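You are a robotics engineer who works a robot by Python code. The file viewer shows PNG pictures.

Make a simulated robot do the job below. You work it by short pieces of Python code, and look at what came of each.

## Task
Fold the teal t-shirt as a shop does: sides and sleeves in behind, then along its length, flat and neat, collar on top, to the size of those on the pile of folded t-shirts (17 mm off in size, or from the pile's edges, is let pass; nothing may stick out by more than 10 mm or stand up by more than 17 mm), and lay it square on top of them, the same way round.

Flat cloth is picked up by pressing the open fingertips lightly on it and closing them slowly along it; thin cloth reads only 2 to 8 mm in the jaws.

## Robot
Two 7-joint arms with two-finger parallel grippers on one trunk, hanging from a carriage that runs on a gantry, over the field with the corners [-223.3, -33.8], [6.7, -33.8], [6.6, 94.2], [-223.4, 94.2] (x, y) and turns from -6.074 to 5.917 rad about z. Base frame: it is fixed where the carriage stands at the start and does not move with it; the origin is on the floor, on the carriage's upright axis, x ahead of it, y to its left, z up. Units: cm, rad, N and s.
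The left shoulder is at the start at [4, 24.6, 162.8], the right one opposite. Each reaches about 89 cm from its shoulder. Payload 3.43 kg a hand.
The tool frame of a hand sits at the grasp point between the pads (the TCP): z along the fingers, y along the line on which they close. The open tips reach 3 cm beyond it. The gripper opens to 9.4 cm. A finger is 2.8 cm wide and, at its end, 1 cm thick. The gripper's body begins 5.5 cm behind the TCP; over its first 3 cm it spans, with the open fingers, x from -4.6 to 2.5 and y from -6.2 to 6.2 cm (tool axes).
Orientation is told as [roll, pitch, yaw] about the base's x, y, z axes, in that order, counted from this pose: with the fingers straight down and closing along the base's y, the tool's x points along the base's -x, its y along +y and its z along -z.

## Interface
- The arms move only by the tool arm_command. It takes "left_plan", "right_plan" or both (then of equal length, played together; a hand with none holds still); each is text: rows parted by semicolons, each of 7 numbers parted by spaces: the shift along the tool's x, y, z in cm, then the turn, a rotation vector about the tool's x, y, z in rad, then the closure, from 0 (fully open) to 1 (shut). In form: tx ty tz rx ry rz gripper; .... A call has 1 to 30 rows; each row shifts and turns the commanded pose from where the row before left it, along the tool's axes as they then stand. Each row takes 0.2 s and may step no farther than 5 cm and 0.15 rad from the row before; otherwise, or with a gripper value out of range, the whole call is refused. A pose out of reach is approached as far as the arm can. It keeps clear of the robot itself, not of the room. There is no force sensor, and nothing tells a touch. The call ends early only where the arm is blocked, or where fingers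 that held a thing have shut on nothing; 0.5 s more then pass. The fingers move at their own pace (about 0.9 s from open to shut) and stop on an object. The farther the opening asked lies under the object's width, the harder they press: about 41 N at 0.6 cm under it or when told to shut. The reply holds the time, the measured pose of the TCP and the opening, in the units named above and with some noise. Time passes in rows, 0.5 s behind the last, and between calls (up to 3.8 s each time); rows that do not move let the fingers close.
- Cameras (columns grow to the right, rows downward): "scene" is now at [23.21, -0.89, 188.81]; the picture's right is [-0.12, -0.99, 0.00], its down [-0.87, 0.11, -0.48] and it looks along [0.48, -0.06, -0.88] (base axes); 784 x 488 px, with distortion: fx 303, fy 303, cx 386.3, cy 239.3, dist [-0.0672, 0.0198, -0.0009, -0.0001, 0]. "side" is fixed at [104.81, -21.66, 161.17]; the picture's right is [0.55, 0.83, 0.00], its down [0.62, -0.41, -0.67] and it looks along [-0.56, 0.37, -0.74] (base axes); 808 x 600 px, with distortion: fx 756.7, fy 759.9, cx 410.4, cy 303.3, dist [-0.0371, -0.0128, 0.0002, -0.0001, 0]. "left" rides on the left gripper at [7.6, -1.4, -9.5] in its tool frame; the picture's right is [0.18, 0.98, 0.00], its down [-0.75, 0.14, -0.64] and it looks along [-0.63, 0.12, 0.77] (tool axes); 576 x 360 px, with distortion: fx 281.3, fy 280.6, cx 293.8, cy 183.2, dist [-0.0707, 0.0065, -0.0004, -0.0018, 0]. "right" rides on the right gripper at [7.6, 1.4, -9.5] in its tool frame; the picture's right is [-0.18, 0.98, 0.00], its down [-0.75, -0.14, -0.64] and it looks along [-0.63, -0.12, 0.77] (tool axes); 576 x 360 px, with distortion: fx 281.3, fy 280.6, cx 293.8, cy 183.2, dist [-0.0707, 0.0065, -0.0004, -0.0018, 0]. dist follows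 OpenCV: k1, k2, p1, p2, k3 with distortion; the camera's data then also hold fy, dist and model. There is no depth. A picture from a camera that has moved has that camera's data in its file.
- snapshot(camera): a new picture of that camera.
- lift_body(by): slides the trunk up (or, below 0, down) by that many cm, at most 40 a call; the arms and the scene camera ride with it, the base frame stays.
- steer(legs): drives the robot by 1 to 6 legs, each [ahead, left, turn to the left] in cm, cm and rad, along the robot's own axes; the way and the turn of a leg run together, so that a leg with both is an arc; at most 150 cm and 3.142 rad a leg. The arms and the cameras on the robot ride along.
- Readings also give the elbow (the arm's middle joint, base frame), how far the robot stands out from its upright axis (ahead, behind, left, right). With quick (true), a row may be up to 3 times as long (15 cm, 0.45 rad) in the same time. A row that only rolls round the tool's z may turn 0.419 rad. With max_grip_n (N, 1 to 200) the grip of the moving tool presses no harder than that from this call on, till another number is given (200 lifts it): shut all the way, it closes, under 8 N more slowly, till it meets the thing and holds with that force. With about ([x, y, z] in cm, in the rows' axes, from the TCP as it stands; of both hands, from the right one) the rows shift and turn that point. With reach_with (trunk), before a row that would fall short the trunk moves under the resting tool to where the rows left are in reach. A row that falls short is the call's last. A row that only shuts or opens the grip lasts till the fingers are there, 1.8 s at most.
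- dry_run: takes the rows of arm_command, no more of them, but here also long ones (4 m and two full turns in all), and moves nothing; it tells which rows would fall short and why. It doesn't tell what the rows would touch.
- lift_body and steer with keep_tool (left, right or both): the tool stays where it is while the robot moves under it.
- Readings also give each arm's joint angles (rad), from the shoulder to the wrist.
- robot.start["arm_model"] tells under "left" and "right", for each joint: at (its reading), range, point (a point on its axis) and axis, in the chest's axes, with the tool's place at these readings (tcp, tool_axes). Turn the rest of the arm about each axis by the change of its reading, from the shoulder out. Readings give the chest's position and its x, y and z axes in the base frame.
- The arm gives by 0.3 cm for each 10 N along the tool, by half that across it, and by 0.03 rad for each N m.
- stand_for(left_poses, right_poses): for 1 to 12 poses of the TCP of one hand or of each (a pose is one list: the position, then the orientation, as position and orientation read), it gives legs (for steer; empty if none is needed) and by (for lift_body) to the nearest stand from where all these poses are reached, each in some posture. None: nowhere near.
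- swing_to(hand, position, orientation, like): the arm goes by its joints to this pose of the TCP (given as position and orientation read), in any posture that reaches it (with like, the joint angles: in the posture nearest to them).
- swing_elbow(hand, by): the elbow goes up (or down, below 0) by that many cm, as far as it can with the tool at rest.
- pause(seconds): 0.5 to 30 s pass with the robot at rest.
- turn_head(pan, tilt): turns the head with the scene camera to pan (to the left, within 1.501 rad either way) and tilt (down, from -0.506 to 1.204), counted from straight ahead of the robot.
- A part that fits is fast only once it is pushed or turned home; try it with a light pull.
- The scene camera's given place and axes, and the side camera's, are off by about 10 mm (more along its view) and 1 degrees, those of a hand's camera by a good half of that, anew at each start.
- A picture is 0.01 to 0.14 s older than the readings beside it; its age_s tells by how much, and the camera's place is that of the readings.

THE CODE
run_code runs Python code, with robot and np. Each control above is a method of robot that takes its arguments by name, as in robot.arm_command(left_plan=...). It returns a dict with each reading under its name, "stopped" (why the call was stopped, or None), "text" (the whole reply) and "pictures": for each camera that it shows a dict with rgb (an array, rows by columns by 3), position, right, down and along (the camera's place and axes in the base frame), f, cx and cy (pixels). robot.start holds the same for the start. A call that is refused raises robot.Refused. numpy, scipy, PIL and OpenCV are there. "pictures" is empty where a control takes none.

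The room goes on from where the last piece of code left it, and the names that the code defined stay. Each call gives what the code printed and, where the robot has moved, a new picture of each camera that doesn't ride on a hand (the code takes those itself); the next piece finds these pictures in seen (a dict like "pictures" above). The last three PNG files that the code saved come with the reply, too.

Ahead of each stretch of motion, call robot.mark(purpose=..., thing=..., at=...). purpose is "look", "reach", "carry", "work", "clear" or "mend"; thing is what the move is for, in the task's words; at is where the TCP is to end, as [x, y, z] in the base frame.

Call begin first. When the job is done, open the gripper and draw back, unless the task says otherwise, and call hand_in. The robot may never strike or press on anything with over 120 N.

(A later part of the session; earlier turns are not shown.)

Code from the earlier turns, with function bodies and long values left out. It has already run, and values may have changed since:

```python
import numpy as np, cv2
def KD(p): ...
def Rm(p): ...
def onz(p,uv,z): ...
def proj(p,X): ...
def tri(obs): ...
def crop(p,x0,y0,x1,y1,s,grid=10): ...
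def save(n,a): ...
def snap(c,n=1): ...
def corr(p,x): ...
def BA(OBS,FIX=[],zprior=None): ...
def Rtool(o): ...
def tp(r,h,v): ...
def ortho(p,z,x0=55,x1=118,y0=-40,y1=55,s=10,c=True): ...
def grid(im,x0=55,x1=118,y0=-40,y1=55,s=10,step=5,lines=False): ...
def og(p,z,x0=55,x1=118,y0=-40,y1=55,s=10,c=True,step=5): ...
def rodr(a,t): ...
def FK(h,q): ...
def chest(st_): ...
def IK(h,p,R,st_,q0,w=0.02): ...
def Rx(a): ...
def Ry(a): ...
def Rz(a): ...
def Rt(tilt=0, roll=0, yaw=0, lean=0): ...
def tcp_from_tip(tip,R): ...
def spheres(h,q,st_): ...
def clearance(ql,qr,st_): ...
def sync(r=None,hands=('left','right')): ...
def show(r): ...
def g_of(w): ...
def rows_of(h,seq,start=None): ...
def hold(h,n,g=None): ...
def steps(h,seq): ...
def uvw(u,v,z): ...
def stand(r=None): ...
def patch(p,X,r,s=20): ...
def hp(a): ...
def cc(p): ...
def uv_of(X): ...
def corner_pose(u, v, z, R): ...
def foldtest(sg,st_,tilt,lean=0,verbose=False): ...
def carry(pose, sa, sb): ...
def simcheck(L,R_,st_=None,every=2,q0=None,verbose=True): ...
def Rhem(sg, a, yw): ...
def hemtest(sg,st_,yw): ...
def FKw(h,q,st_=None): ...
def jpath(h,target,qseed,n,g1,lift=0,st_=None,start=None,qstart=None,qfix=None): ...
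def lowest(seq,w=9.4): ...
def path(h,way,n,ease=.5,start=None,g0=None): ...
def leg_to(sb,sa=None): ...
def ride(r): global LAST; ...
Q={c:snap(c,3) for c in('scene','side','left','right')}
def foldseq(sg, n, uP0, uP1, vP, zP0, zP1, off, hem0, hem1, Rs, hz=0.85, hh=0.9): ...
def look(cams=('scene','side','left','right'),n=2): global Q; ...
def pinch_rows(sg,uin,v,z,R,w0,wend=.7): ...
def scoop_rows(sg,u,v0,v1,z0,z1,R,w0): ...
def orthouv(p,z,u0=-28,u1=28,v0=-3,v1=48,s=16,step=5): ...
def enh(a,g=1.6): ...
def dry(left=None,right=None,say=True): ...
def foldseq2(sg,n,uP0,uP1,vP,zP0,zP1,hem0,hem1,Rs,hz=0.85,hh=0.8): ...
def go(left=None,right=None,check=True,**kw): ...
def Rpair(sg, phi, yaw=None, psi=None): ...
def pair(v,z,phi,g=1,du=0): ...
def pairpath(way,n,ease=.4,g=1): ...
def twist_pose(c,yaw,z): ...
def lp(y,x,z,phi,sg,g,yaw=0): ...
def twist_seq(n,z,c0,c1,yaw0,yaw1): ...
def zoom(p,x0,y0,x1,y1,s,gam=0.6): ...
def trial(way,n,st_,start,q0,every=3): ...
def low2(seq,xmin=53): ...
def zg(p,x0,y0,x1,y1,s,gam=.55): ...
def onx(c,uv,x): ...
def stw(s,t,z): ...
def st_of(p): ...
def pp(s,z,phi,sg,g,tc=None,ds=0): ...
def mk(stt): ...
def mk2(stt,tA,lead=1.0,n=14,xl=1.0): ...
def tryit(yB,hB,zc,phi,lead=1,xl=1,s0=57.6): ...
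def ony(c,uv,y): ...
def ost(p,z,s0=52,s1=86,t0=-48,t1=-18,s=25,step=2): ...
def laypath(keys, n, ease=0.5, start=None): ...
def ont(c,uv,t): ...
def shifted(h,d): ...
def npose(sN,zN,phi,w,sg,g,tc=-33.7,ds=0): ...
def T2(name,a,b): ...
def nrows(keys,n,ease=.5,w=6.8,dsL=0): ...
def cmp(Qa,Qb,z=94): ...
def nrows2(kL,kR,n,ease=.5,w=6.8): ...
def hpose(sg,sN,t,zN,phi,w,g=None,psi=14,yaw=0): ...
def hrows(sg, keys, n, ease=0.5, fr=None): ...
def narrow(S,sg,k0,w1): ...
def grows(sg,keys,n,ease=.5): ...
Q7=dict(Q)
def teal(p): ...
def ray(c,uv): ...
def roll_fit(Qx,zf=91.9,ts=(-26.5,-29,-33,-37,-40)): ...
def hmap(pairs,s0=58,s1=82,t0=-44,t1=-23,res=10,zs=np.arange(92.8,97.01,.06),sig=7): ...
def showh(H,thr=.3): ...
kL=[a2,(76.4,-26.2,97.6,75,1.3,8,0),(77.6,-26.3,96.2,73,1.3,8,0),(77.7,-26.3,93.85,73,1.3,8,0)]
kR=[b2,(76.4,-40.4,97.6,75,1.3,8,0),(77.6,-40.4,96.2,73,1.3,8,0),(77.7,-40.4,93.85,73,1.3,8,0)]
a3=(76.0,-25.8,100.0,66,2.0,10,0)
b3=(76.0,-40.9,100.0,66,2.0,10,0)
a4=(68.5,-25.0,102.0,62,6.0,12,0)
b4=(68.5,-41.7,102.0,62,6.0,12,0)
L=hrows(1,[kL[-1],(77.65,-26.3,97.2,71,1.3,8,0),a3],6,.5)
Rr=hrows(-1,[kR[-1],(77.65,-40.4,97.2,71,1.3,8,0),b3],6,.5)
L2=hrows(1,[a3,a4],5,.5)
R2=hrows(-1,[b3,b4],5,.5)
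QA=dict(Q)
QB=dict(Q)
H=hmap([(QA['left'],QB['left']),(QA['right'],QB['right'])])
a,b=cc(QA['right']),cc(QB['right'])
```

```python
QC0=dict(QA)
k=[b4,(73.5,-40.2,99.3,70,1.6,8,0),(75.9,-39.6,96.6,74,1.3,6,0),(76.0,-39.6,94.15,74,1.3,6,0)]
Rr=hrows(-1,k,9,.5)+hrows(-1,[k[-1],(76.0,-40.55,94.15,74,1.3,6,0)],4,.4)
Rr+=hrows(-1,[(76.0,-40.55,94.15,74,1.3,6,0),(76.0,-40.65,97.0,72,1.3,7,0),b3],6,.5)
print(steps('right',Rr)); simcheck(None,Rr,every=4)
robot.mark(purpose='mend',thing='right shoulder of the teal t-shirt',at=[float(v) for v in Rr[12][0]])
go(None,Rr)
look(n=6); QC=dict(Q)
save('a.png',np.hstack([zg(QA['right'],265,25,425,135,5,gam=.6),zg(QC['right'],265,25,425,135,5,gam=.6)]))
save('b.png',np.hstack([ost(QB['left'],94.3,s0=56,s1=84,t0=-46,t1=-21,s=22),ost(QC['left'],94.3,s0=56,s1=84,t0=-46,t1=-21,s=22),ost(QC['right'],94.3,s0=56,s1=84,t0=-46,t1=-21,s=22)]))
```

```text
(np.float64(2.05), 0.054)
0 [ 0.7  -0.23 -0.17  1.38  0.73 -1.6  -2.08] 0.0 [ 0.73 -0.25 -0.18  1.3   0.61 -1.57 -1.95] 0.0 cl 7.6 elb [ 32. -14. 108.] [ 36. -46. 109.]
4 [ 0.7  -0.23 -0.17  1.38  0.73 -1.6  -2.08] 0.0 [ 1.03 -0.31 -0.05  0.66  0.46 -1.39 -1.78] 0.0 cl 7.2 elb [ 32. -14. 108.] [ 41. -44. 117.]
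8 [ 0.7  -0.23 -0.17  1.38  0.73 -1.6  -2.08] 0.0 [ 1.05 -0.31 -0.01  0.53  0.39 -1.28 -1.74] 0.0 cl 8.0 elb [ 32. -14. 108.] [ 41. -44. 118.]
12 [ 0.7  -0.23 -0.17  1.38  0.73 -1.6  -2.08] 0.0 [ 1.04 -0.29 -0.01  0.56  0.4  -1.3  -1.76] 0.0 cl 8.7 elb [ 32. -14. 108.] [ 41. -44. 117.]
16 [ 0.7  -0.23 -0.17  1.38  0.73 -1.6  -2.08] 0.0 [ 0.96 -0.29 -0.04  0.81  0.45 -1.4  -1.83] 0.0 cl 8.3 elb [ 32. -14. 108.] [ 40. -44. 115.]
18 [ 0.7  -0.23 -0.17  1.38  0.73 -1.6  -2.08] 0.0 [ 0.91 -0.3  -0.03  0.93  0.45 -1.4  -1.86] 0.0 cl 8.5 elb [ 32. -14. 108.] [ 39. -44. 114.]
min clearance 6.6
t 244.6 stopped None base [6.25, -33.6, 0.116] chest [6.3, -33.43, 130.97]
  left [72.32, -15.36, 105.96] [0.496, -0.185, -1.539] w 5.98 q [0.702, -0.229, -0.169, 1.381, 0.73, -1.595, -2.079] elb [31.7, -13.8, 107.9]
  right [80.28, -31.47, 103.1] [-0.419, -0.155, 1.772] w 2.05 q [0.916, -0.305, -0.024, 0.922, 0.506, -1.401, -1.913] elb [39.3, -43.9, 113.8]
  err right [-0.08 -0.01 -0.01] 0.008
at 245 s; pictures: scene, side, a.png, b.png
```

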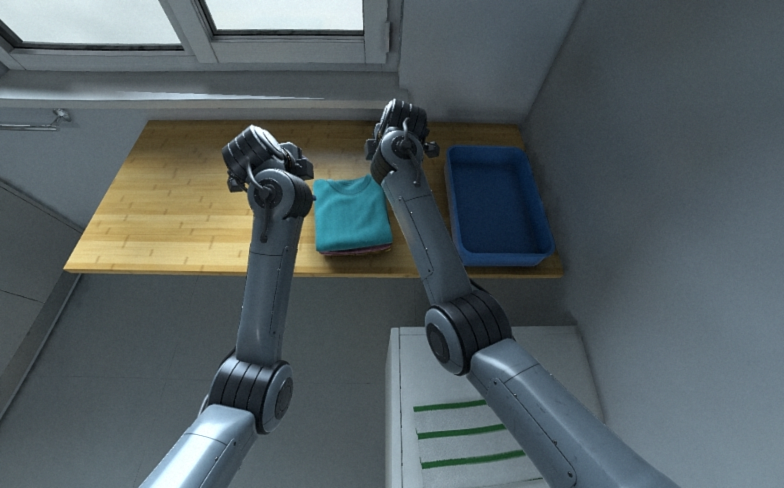

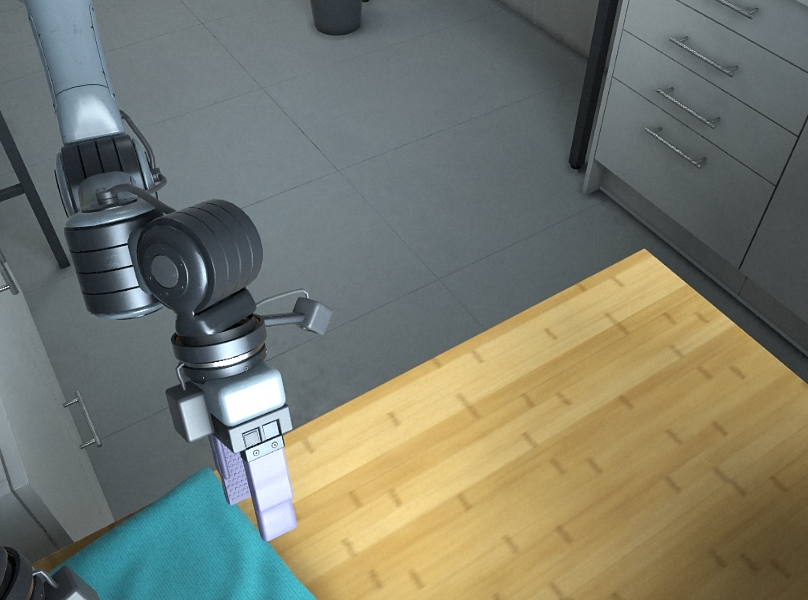

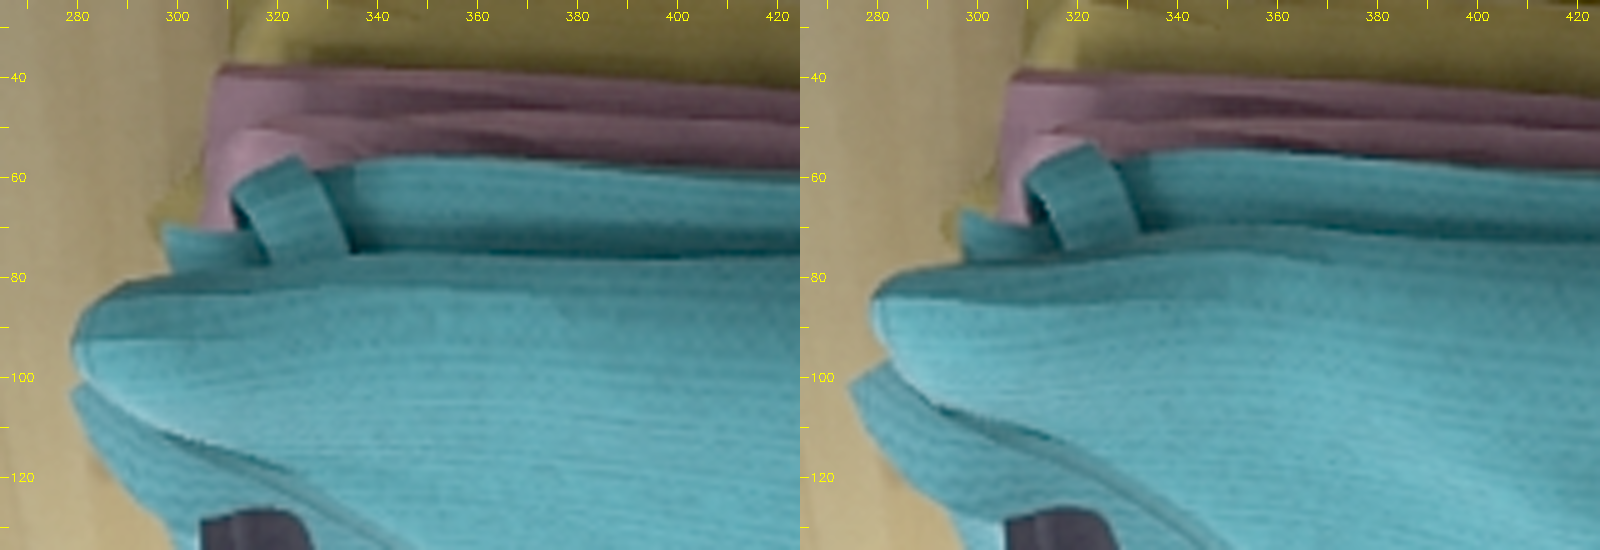

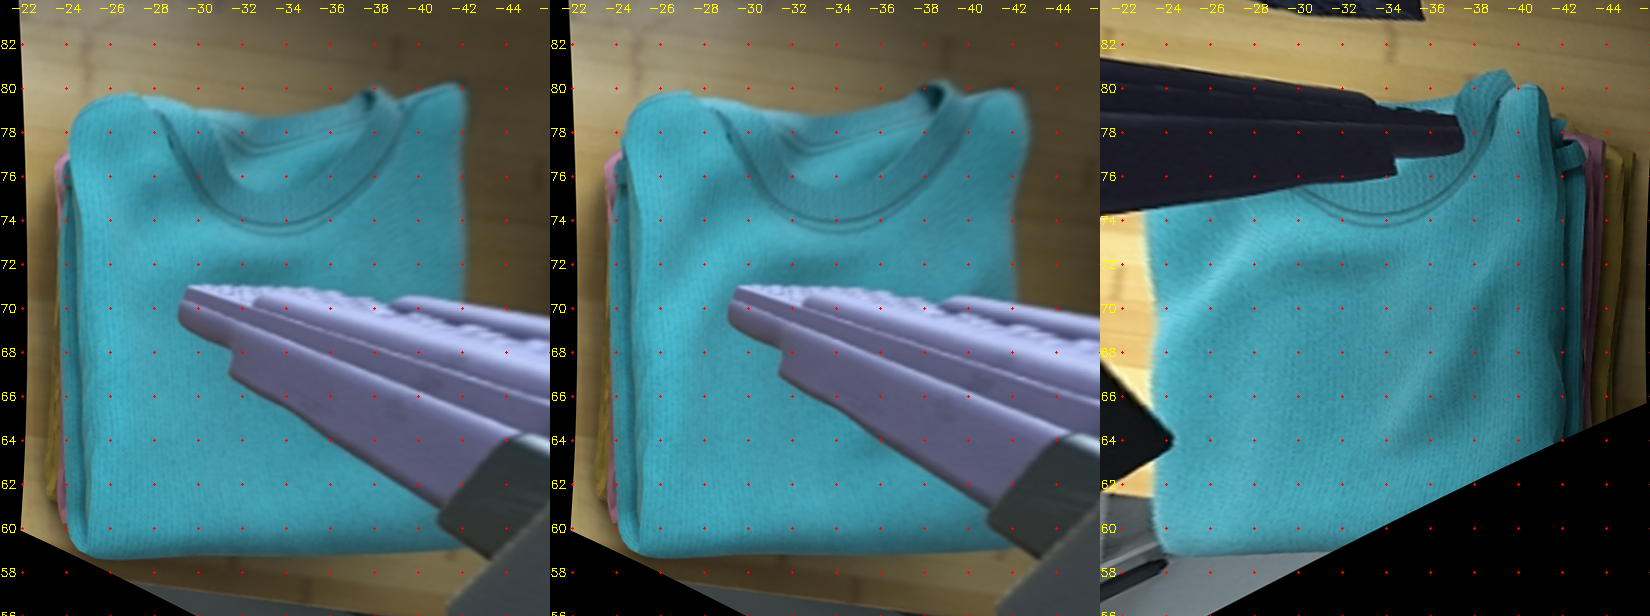

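```python
Rr=hrows(-1,[b3,b4],5,.5)
robot.mark(purpose='clear',thing='teal t-shirt on the pile',at=[float(v) for v in Rr[-1][0]])
go(None,Rr,quiet=True); look(n=6); QD=dict(Q)
H=hmap([(QC['right'],QD['right'])]); showh(H,.45)
save('a.png',np.hstack([zg(QC['right'],265,30,365,120,8,gam=.6),zg(QD['right'],230,10,330,100,8,gam=.6)]))
save('c.png',np.hstack([ost(QD['scene'],94.3,s0=56,s1=84,t0=-46,t1=-21,s=22),ost(QD['left'],94.3,s0=56,s1=84,t0=-46,t1=-21,s=22),ost(QD['right'],94.3,s0=56,s1=84,t0=-46,t1=-21,s=22)]))
```

```text
err right [-0.05  0.04  0.02] 0.003
   t: -24.6 -26.1 -27.6 -29.1 -30.6 -32.0 -33.5 -35.0 -36.5 -38.0 -39.5 -41.0 -42.5
 80.5     .     .     .     .     .     .     .     .  93.0  93.9  92.9     .     .
 79.0     .     .     .     .     .     .     .     .  93.5  94.4  94.7  94.6     .
 77.5     .     .     .     .     .     .     .     .  93.9  94.5  94.8  94.4  96.2
 76.0     .     .     .     .     .     .  94.5  94.4  94.4  94.5  94.7  93.7  93.7
 74.5     .     .  94.7  94.9  94.5  94.5  94.4  94.4  94.4  94.5  94.6  93.6  94.1
 73.0     .  95.0  94.7  94.8  94.8  94.5  94.5  94.5  94.5  94.6  94.8  94.5  95.0
 71.5     .  94.9  95.1  95.0  94.8  94.7  94.7  94.7  94.7  94.8  95.0  94.8  96.0
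 70.0     .     .     .     .  96.8     .     .     .  94.8  95.0  95.0  94.9  94.9
 68.5     .     .     .     .     .     .     .  94.6  94.9  95.0  95.0  94.7  94.7
 67.0     .     .     .     .     .     .  94.4  94.6  94.9  94.9  94.9  94.4  94.5
 65.5     .     .     .     .  94.7  94.4  94.4  94.7  94.9  94.8  94.9  95.0  94.7
 64.0     .     .  94.9  95.0  94.8  94.6  94.6  94.7  94.8  94.8  95.0  94.9     .
 62.5     .  95.2  95.1  95.1  95.0  94.9  94.8  94.9  95.1  95.1     .     .     .
 61.0     .  94.5  94.8  95.0  95.1  95.0     .     .     .     .     .     .     .
 59.5  94.2  94.5  94.7  94.8  94.7  94.7     .     .     .     .     .     .     .
percentiles 5,50,95 [94.12 94.78 95.56]
at 246 s; pictures: scene, side, a.png, c.png
```

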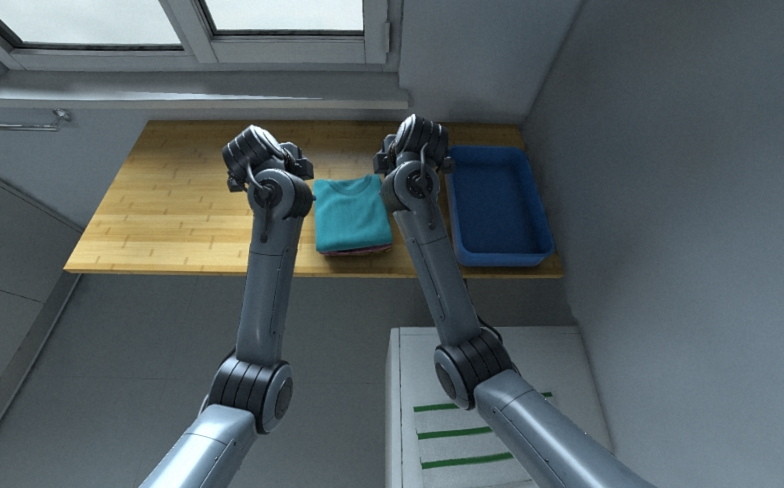

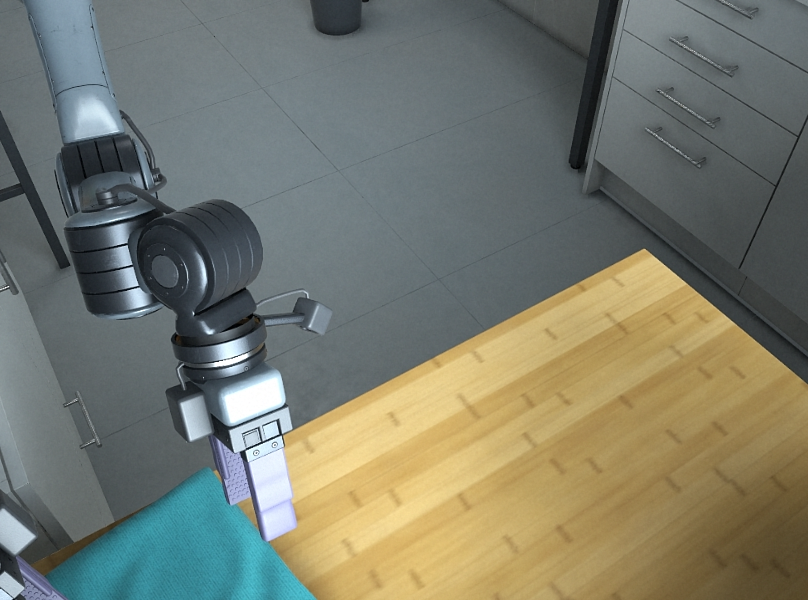

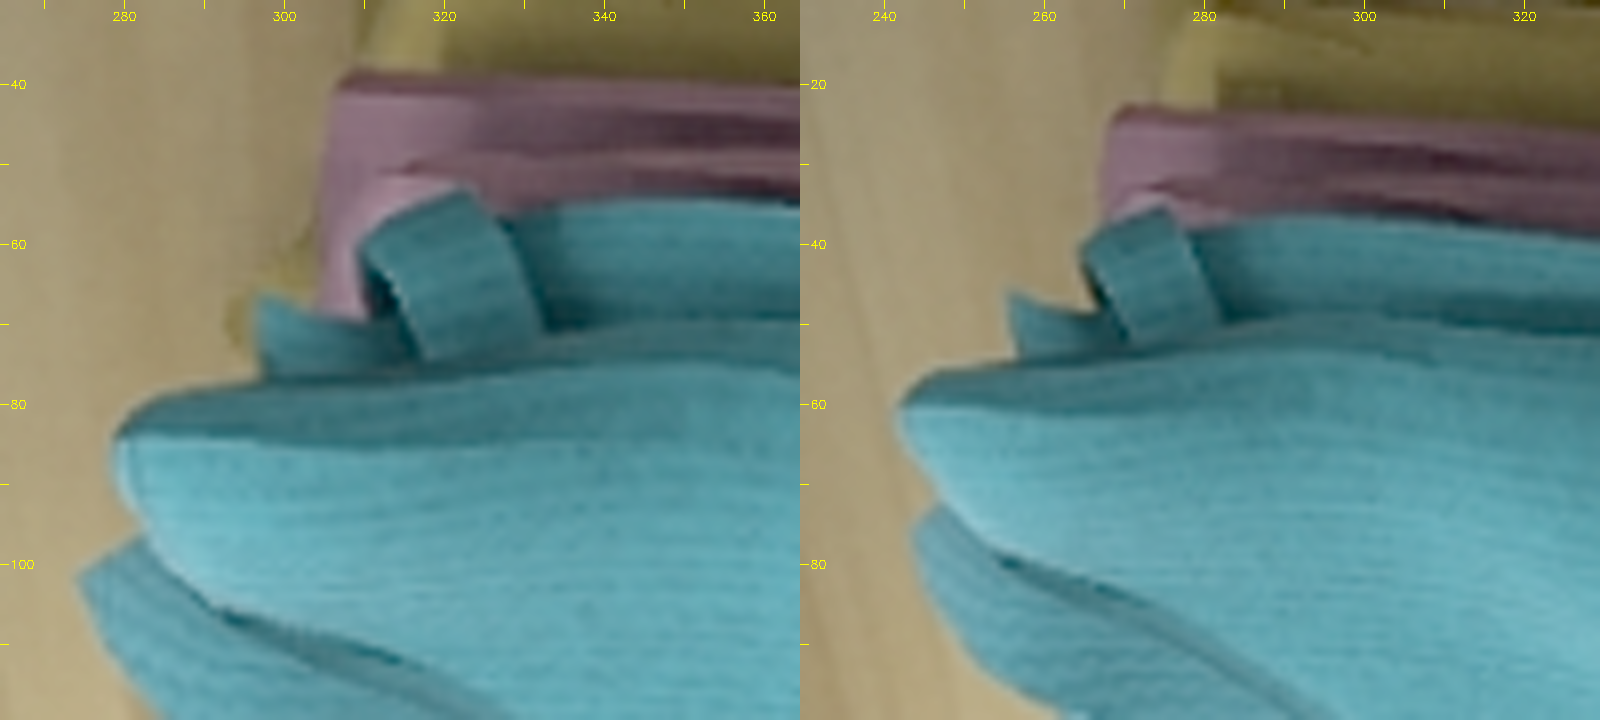

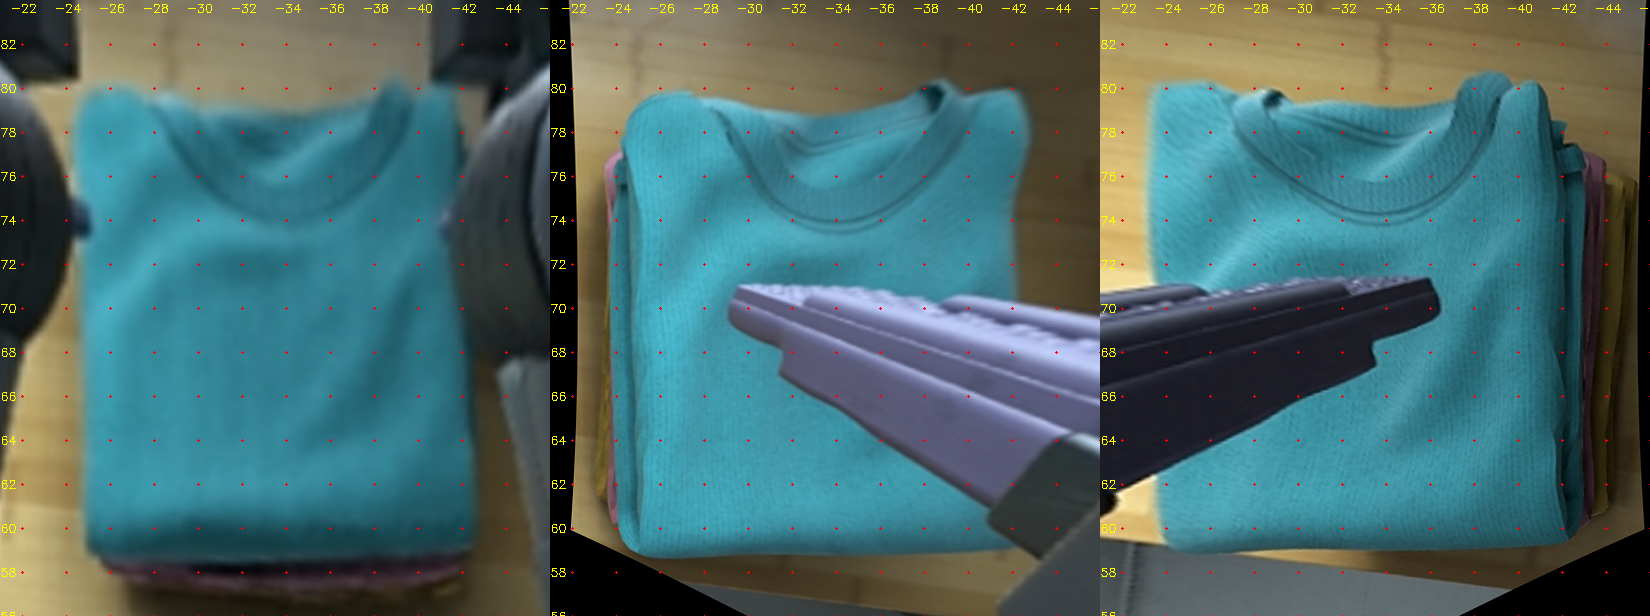

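```python
a,b=cc(QC['right']),cc(QD['right'])
for nm,u,v in [('lip corner',(322.2,53.3),(275,35.2)),('hem corner',(296.5,66.3),(255.5,45.8)),('top facet',(279,84),(242,60.3)),('collar tip',(274.2,102),(243.5,75.5)),('pink hem corner',(308,38.5),(270,22.8))]:
    p,e=tri([(a,u),(b,v)]); print('%-16s'%nm,st_of(p).round(2))
print('top edge',[st_of(onz(a,[(332.5,71.2)],z)[0]).round(2) for z in(94.0,94.3)])
a5=(52.0,-20.0,108.0,42,9.4,10,0); b5=(52.0,-45.5,108.0,42,9.4,10,0)
L=hrows(1,[a4,(61,-22.7,106,52,8.4,11,0),a5],10,.5); Rr=hrows(-1,[b4,(61,-43.5,106,52,8.4,11,0),b5],10,.5)
print(steps('left',L)); simcheck(L,Rr,every=3); print(dry(L,Rr,say=False))
```

```text
lip corner       [ 77.17 -42.53  93.17]
hem corner       [ 78.77 -41.97  93.82]
top facet        [ 79.84 -41.16  94.71]
collar tip       [ 81.27 -38.89  93.6 ]
pink hem corner  [ 79.02 -42.36  90.7 ]
top edge [array([ 76.33, -41.81,  94.  ]), array([ 76.22, -41.99,  94.3 ])]
(np.float64(2.85), 0.051)
0 [ 0.68 -0.21 -0.19  1.43  0.74 -1.61 -2.08] 0.0 [ 0.68 -0.23 -0.2   1.43  0.6  -1.6  -1.94] 0.0 cl 8.6 elb [ 31. -13. 107.] [ 35. -46. 107.]
3 [ 0.58 -0.09 -0.32  1.72  0.79 -1.69 -2.03] 0.0 [ 0.57 -0.13 -0.32  1.7   0.64 -1.66 -1.9 ] 0.0 cl 11.0 elb [ 29. -10. 104.] [ 33. -50. 104.]
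6 [ 0.44  0.11 -0.46  2.1   0.82 -1.73 -1.91] 0.0 [ 0.44  0.07 -0.48  2.08  0.68 -1.7  -1.77] 0.0 cl 15.9 elb [ 24.  -4. 102.] [ 30. -56. 101.]
9 [ 0.36  0.25 -0.53  2.29  0.83 -1.71 -1.8 ] 0.0 [ 0.37  0.23 -0.58  2.27  0.68 -1.69 -1.64] 0.0 cl 19.4 elb [ 20.   0. 101.] [ 28. -62. 101.]
min clearance 8.6
True
at 246 s; pictures: scene, side
```

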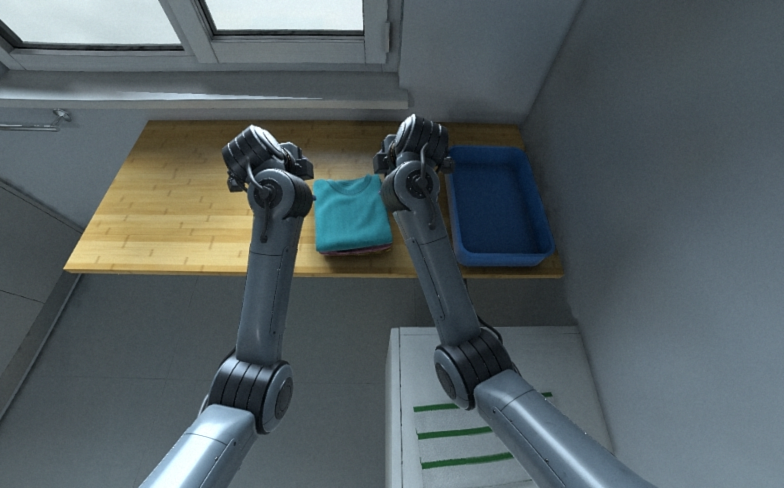

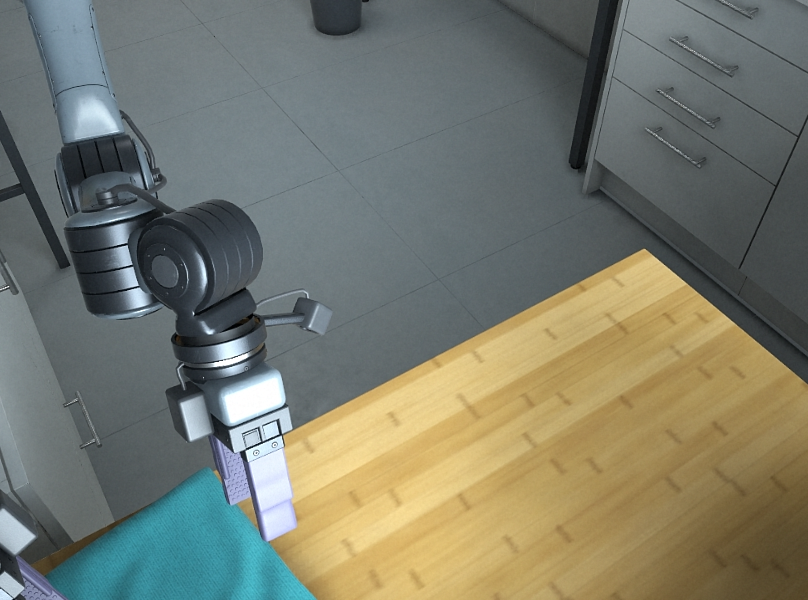

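```python
robot.mark(purpose='clear',thing='teal t-shirt on the pile',at=[float(v) for v in L[-1][0]])
go(L,Rr)
look(n=4)
save('b.png',np.hstack([ost(Q['scene'],94.0,s0=54,s1=86,t0=-48,t1=-19,s=22),ost(Q7['scene'],94.0,s0=54,s1=86,t0=-48,t1=-19,s=22)]))
```

```text
t 248.5 stopped None base [6.25, -33.6, 0.116] chest [6.3, -33.42, 131.03]
  left [55.02, -12.67, 113.39] [0.845, -0.119, -1.578] w 9.39 q [0.374, 0.271, -0.559, 2.288, 0.894, -1.709, -1.84] elb [20.9, 0.7, 101.2]
  right [58.27, -38.84, 113.42] [-0.845, -0.115, 1.833] w 9.36 q [0.389, 0.244, -0.606, 2.269, 0.744, -1.688, -1.674] elb [28.9, -62.0, 101.2]
  err left [ 0.02 -0.08 -0.08] 0.005
  err right [-0.1   0.08 -0.05] 0.005
at 248 s; pictures: scene, side, a.png, b.png
```

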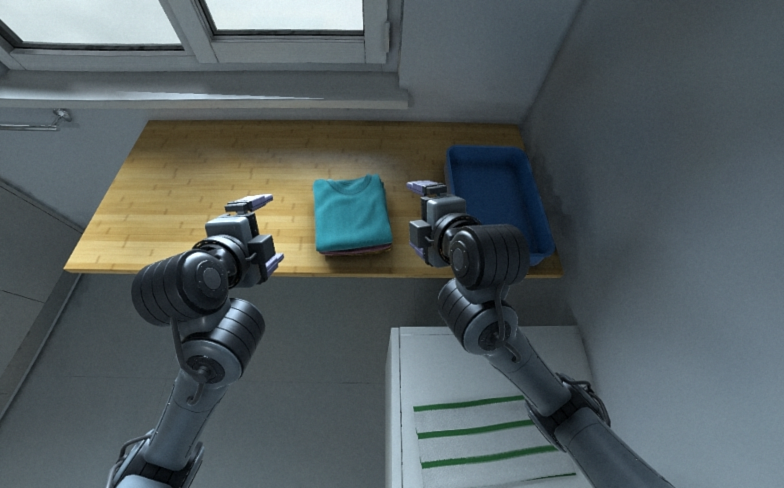

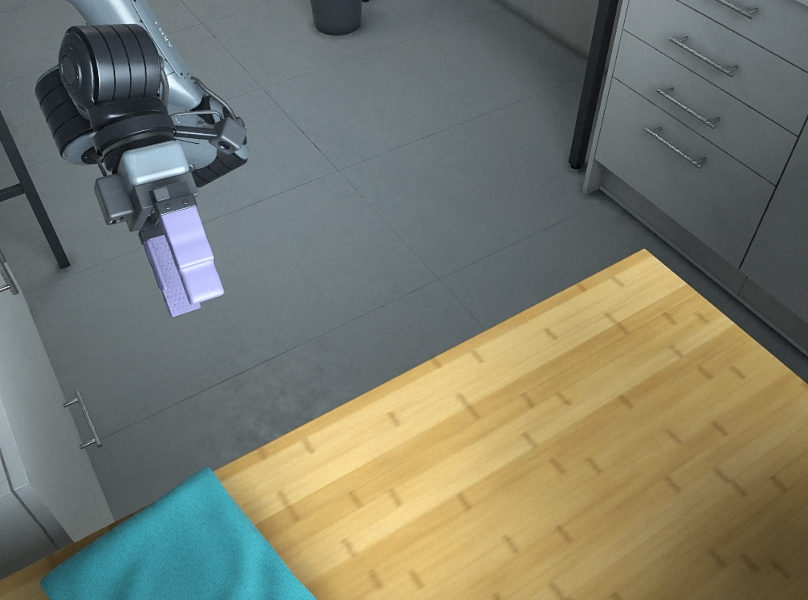

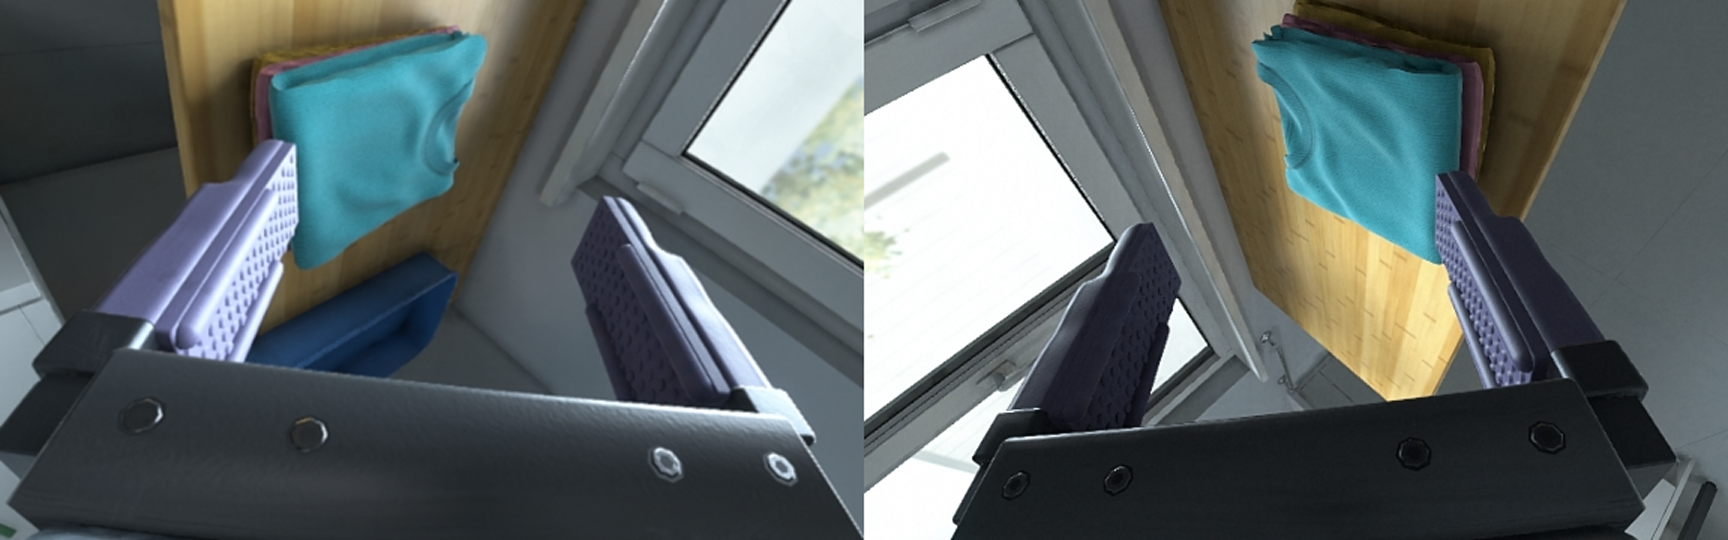

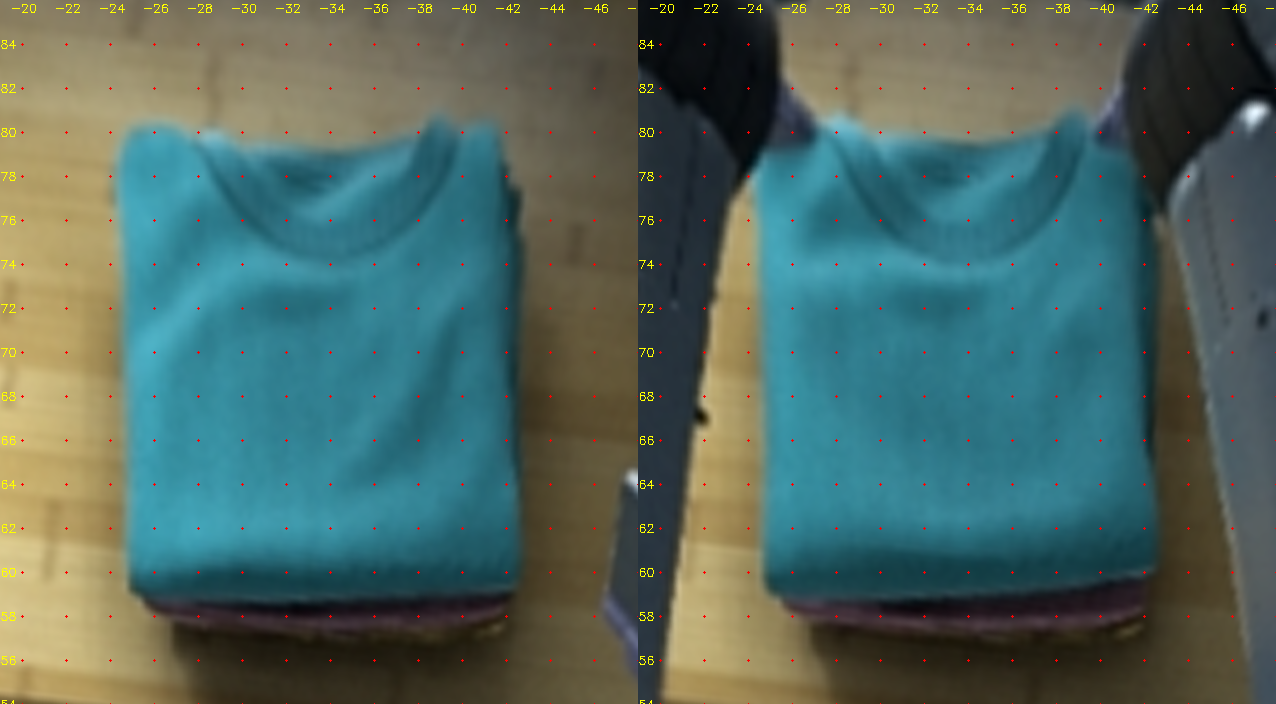

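```python
look(n=6)
H=hmap([(QD['left'],Q['left']),(QD['right'],Q['right'])]); showh(H,.4)
save('b.png',np.hstack([zg(Q['left'],155,5,335,190,4.4,gam=.8),zg(Q['right'],250,0,430,185,4.4,gam=.6)]))
```

```text
t: -24.6 -26.1 -27.6 -29.1 -30.6 -32.0 -33.5 -35.0 -36.5 -38.0 -39.5 -41.0 -42.5
 80.5     .     .     .     .     .     .     .     .     .     .  92.9     .     .
 79.0     .  94.8     .     .     .     .  93.8     .     .  94.7  95.1  94.4     .
 77.5  95.1  95.0  95.1  95.2  94.7  94.0  93.9  94.1  94.6  94.8  94.7  94.4     .
 76.0  95.3  95.1  95.1  95.1  94.8  94.4  94.3  94.4  94.6  94.7  94.7  94.7  94.4
 74.5  95.2  95.1  94.9  94.8  94.6  94.5  94.5  94.5  94.5  94.6  94.7  94.8  94.0
 73.0  94.7  95.1  94.8  94.8  94.7  94.7  94.6  94.5  94.6  94.7  94.9  94.6  94.5
 71.5  94.4  94.9  95.0  95.0  94.8  94.7  94.7  94.6  94.7  95.0  95.1  95.1  95.3
 70.0  94.8  95.0  95.1  94.8     .     .     .     .  94.8  95.1  95.1  95.1  95.9
 68.5  94.2  95.3  95.2  94.8     .     .     .  94.7  95.0  95.1  95.0  94.5  94.8
 67.0  94.2  94.2  95.0  94.8  94.7     .  94.4  94.7  95.0  95.0  95.0  94.6  94.8
 65.5  94.4  94.5  95.0  94.8  94.7  94.5  94.4  94.8  95.0  94.9  95.1  95.2  95.1
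 64.0  94.4  95.3  95.0  95.0  94.8  94.6  94.6  94.8  94.9  94.9  95.3  95.0  95.4
 62.5  94.4  95.3  95.1  95.1  95.1  94.9  94.8  94.8  95.1  95.3  95.3  95.3  95.3
 61.0  94.4  93.3  95.6  95.7  95.6  95.5  95.6  95.3  95.3  95.3  95.3  95.2  95.2
 59.5  94.4  94.3  94.3  95.7  95.5  95.4  95.4  95.3  94.4  94.6  94.7  94.4     .
percentiles 5,50,95 [94.24 94.9  95.68]
at 248 s; pictures: a.png, b.png
```

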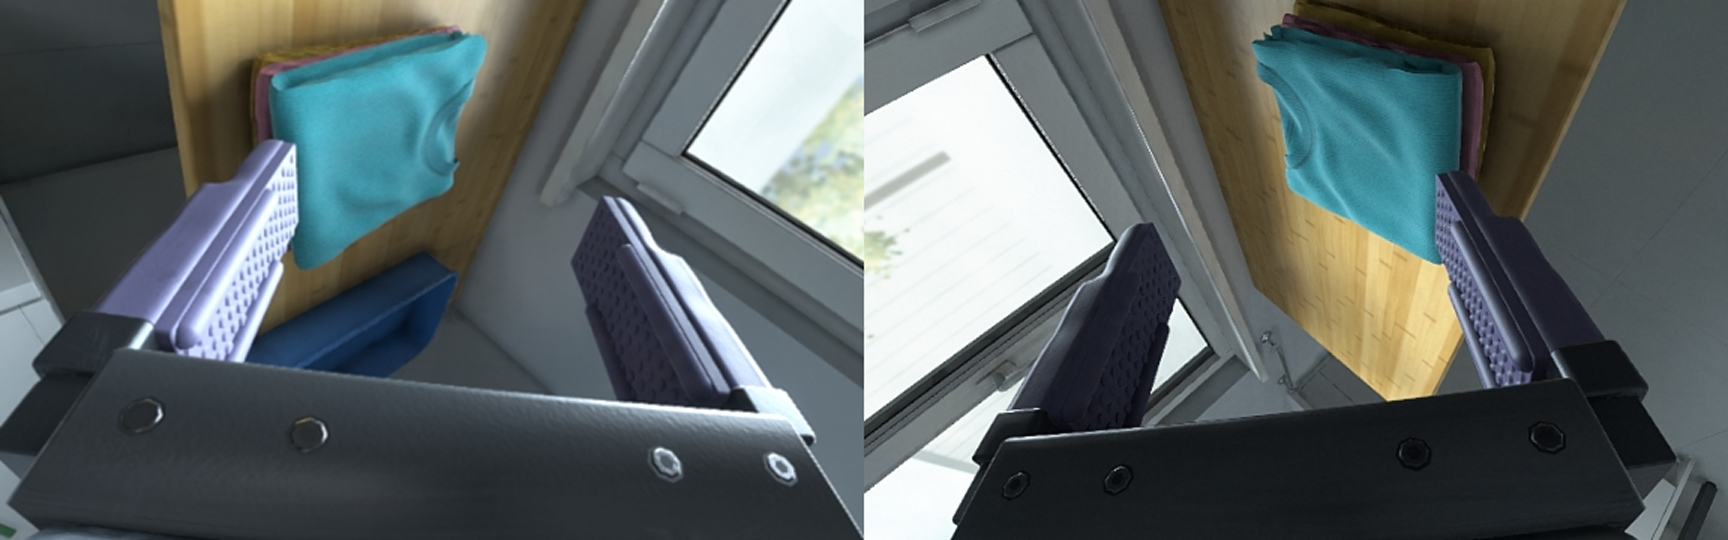

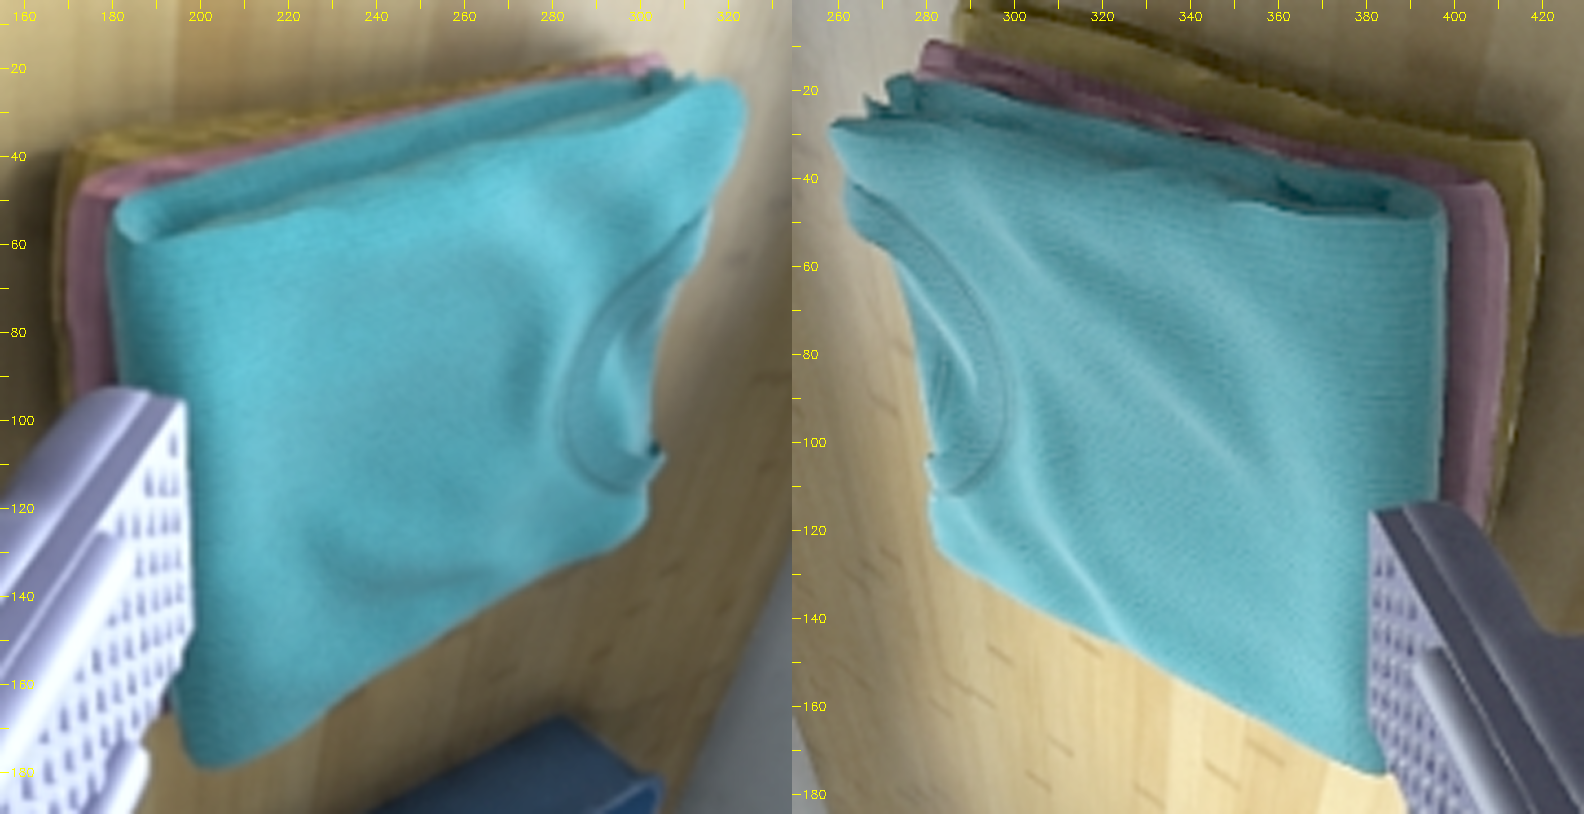

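```python
def st_key(t,z,s=60.95): return (s,t,z,65,1.3,13,0)
def seq(sg,k0,t1,t2):
    S=hrows(sg,[k0,(57.5,(k0[1]+2*t1)/3,102,57,2.5,12,0),st_key(t1,97),st_key(t1,93.75)],13,.5,[0,.42,.74,1])
    S+=[S[-1]]*2; return S
La,Ra=seq(1,a5,-26.4,0),seq(-1,b5,-35.9,0)
def seq2(sg,t1,t2):
    S=hrows(sg,[st_key(t1,93.75),st_key(t1+(t2-t1)*.08,96.5),st_key((t1+t2)/2,97.4),st_key(t2+(t1-t2)*.08,96.5),st_key(t2,93.75)],11,.5)
    return S+[S[-1]]*2
Lb,Rb=seq2(1,-26.4,-31.0),seq2(-1,-35.9,-40.6)
def seq3(sg,t2,k1): return hrows(sg,[st_key(t2,93.75),st_key(t2,97.3),(57.5,(k1[1]+t2)/2,103,55,5,12,0),k1],12,.5,[0,.26,.62,1])
Lc,Rc=seq3(1,-31.0,a5),seq3(-1,-40.6,b5)
print(steps('left',La+Lb+Lc),steps('right',Ra+Rb+Rc)); simcheck(La+Lb+Lc,Ra+Rb+Rc,every=4); print(dry(La+Lb,Ra+Rb,say=False))
```

```text
(np.float64(3.45), 0.076) (np.float64(2.91), 0.076)
0 [ 0.38  0.25 -0.56  2.26  0.9  -1.71 -1.84] 0.0 [ 0.39  0.22 -0.61  2.23  0.75 -1.69 -1.68] 0.0 cl 17.9 elb [ 21.   0. 101.] [ 29. -61. 101.]
4 [ 0.38  0.08 -0.51  2.03  0.9  -1.73 -1.94] 0.0 [ 0.39  0.04 -0.58  1.98  0.74 -1.69 -1.74] 0.0 cl 10.1 elb [ 22.  -5. 101.] [ 29. -55. 101.]
8 [ 0.41 -0.15 -0.35  1.68  0.85 -1.66 -2.07] 0.0 [ 0.43 -0.21 -0.43  1.61  0.68 -1.6  -1.83] 0.0 cl 2.6 elb [ 24. -13. 102.] [ 28. -47. 102.]
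12 [ 0.37 -0.21 -0.28  1.64  0.82 -1.56 -2.12] 0.0 [ 0.38 -0.24 -0.38  1.57  0.65 -1.52 -1.87] 0.0 cl 2.3 elb [ 23. -15. 101.] [ 27. -46. 102.]
16 [ 0.39 -0.18 -0.32  1.66  0.83 -1.61 -2.09] 0.0 [ 0.4  -0.22 -0.4   1.6   0.67 -1.56 -1.85] 0.0 cl 2.5 elb [ 23. -14. 101.] [ 28. -47. 102.]
20 [ 0.44 -0.16 -0.42  1.65  0.86 -1.65 -2.01] 0.0 [ 0.42 -0.18 -0.38  1.66  0.67 -1.64 -1.87] 0.0 cl 2.8 elb [ 25. -13. 102.] [ 28. -48. 102.]
24 [ 0.4  -0.23 -0.38  1.59  0.84 -1.55 -2.03] 0.0 [ 0.36 -0.21 -0.29  1.65  0.64 -1.57 -1.94] 0.0 cl 2.4 elb [ 24. -15. 102.] [ 27. -48. 101.]
28 [ 0.4  -0.23 -0.38  1.59  0.84 -1.54 -2.03] 0.0 [ 0.36 -0.21 -0.29  1.65  0.63 -1.57 -1.94] 0.0 cl 2.4 elb [ 24. -15. 102.] [ 27. -48. 101.]
32 [ 0.46 -0.12 -0.48  1.69  0.88 -1.68 -1.96] 0.0 [ 0.41 -0.13 -0.36  1.74  0.66 -1.69 -1.88] 0.0 cl 4.3 elb [ 25. -12. 102.] [ 29. -50. 102.]
36 [ 0.4   0.15 -0.54  2.13  0.89 -1.72 -1.89] 0.0 [ 0.37  0.09 -0.49  2.12  0.67 -1.7  -1.75] 0.0 cl 15.2 elb [ 22.  -3. 101.] [ 28. -57. 100.]
39 [ 0.37  0.27 -0.56  2.29  0.88 -1.71 -1.83] 0.0 [ 0.37  0.22 -0.57  2.27  0.66 -1.68 -1.64] 0.0 cl 19.4 elb [ 21.   1. 101.] [ 28. -61. 101.]
min clearance 2.3
False
at 248 s; pictures: scene, side
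```

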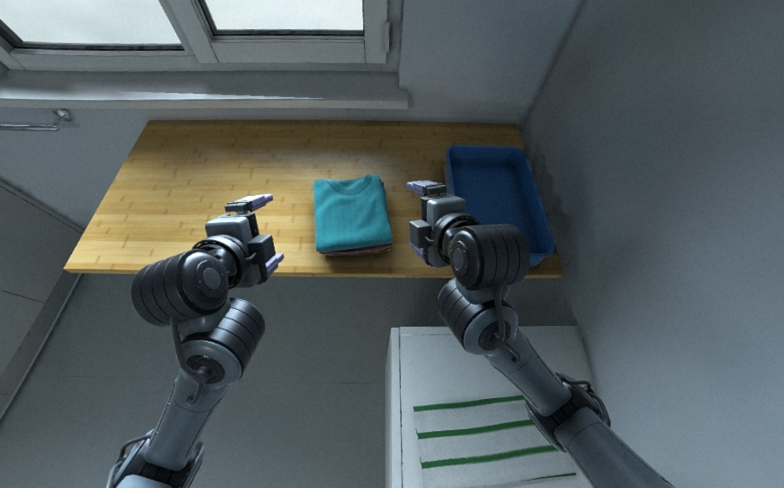

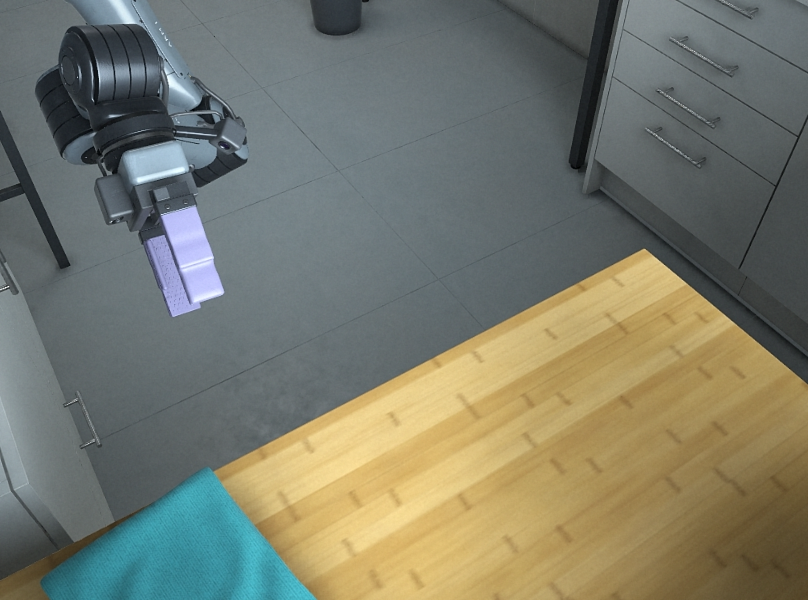

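```python
def st_key(t,z,s=60.85): return (s,t,z,68,1.3,3,0)
La=hrows(1,[a5,(57.5,-27,102,58,2.5,6,0),st_key(-30.8,97),st_key(-30.8,93.5)],13,.5,[0,.42,.74,1]); La+=[La[-1]]
t1,t2=-30.8,-36.0
Lb=hrows(1,[st_key(t1,93.5),st_key(t1-.4,96.4),st_key((t1+t2)/2,97.2),st_key(t2+.4,96.4),st_key(t2,93.5)],11,.5); Lb+=[Lb[-1]]
print(steps('left',La+Lb)); simcheck(La+Lb,None,every=6); print(dry(La+Lb,None,say=False))
robot.mark(purpose='work',thing='fold of the teal t-shirt (press flat)',at=[float(v) for v in La[-1][0]])
QE=dict(Q)
go(La,None)
look(n=2)
```

```text
(np.float64(3.09), 0.085)
0 [ 0.39  0.27 -0.59  2.26  0.89 -1.72 -1.8 ] 0.0 [ 0.39  0.25 -0.61  2.27  0.74 -1.69 -1.67] 0.0 cl 18.4 elb [ 21.   1. 101.] [ 29. -62. 101.]
6 [ 0.55  0.05 -0.7   1.72  0.83 -1.78 -1.68] 0.0 [ 0.39  0.25 -0.61  2.27  0.74 -1.69 -1.67] 0.0 cl 8.7 elb [ 27.  -6. 103.] [ 29. -62. 101.]
12 [ 0.51 -0.08 -0.63  1.51  0.79 -1.64 -1.72] 0.0 [ 0.39  0.25 -0.61  2.27  0.74 -1.69 -1.67] 0.0 cl 7.2 elb [ 26. -11. 103.] [ 29. -62. 101.]
18 [ 0.59 -0.07 -0.7   1.52  0.8  -1.74 -1.66] 0.0 [ 0.39  0.25 -0.61  2.27  0.74 -1.69 -1.67] 0.0 cl 5.0 elb [ 29. -10. 104.] [ 29. -62. 101.]
24 [ 0.56 -0.16 -0.69  1.4   0.79 -1.61 -1.65] 0.0 [ 0.39  0.25 -0.61  2.27  0.74 -1.69 -1.67] 0.0 cl 2.9 elb [ 28. -13. 104.] [ 29. -62. 101.]
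25 [ 0.56 -0.16 -0.69  1.4   0.79 -1.61 -1.65] 0.0 [ 0.39  0.25 -0.61  2.27  0.74 -1.69 -1.67] 0.0 cl 2.9 elb [ 28. -13. 104.] [ 29. -62. 101.]
min clearance 2.5
True
t 252.4 stopped None base [6.25, -33.6, 0.116] chest [6.35, -33.43, 131.03]
  left [63.91, -22.8, 96.88] [0.387, -0.052, -1.466] w 1.27 q [0.506, -0.077, -0.613, 1.517, 0.733, -1.646, -1.679] elb [26.3, -10.6, 102.8]
  right [58.35, -38.83, 113.45] [-0.845, -0.115, 1.833] w 9.36 q [0.389, 0.243, -0.606, 2.267, 0.744, -1.688, -1.676] elb [28.9, -62.0, 101.2]
  err left [ 0.17 -0.07  0.36] 0.005
at 252 s; pictures: scene, side, a.png
```

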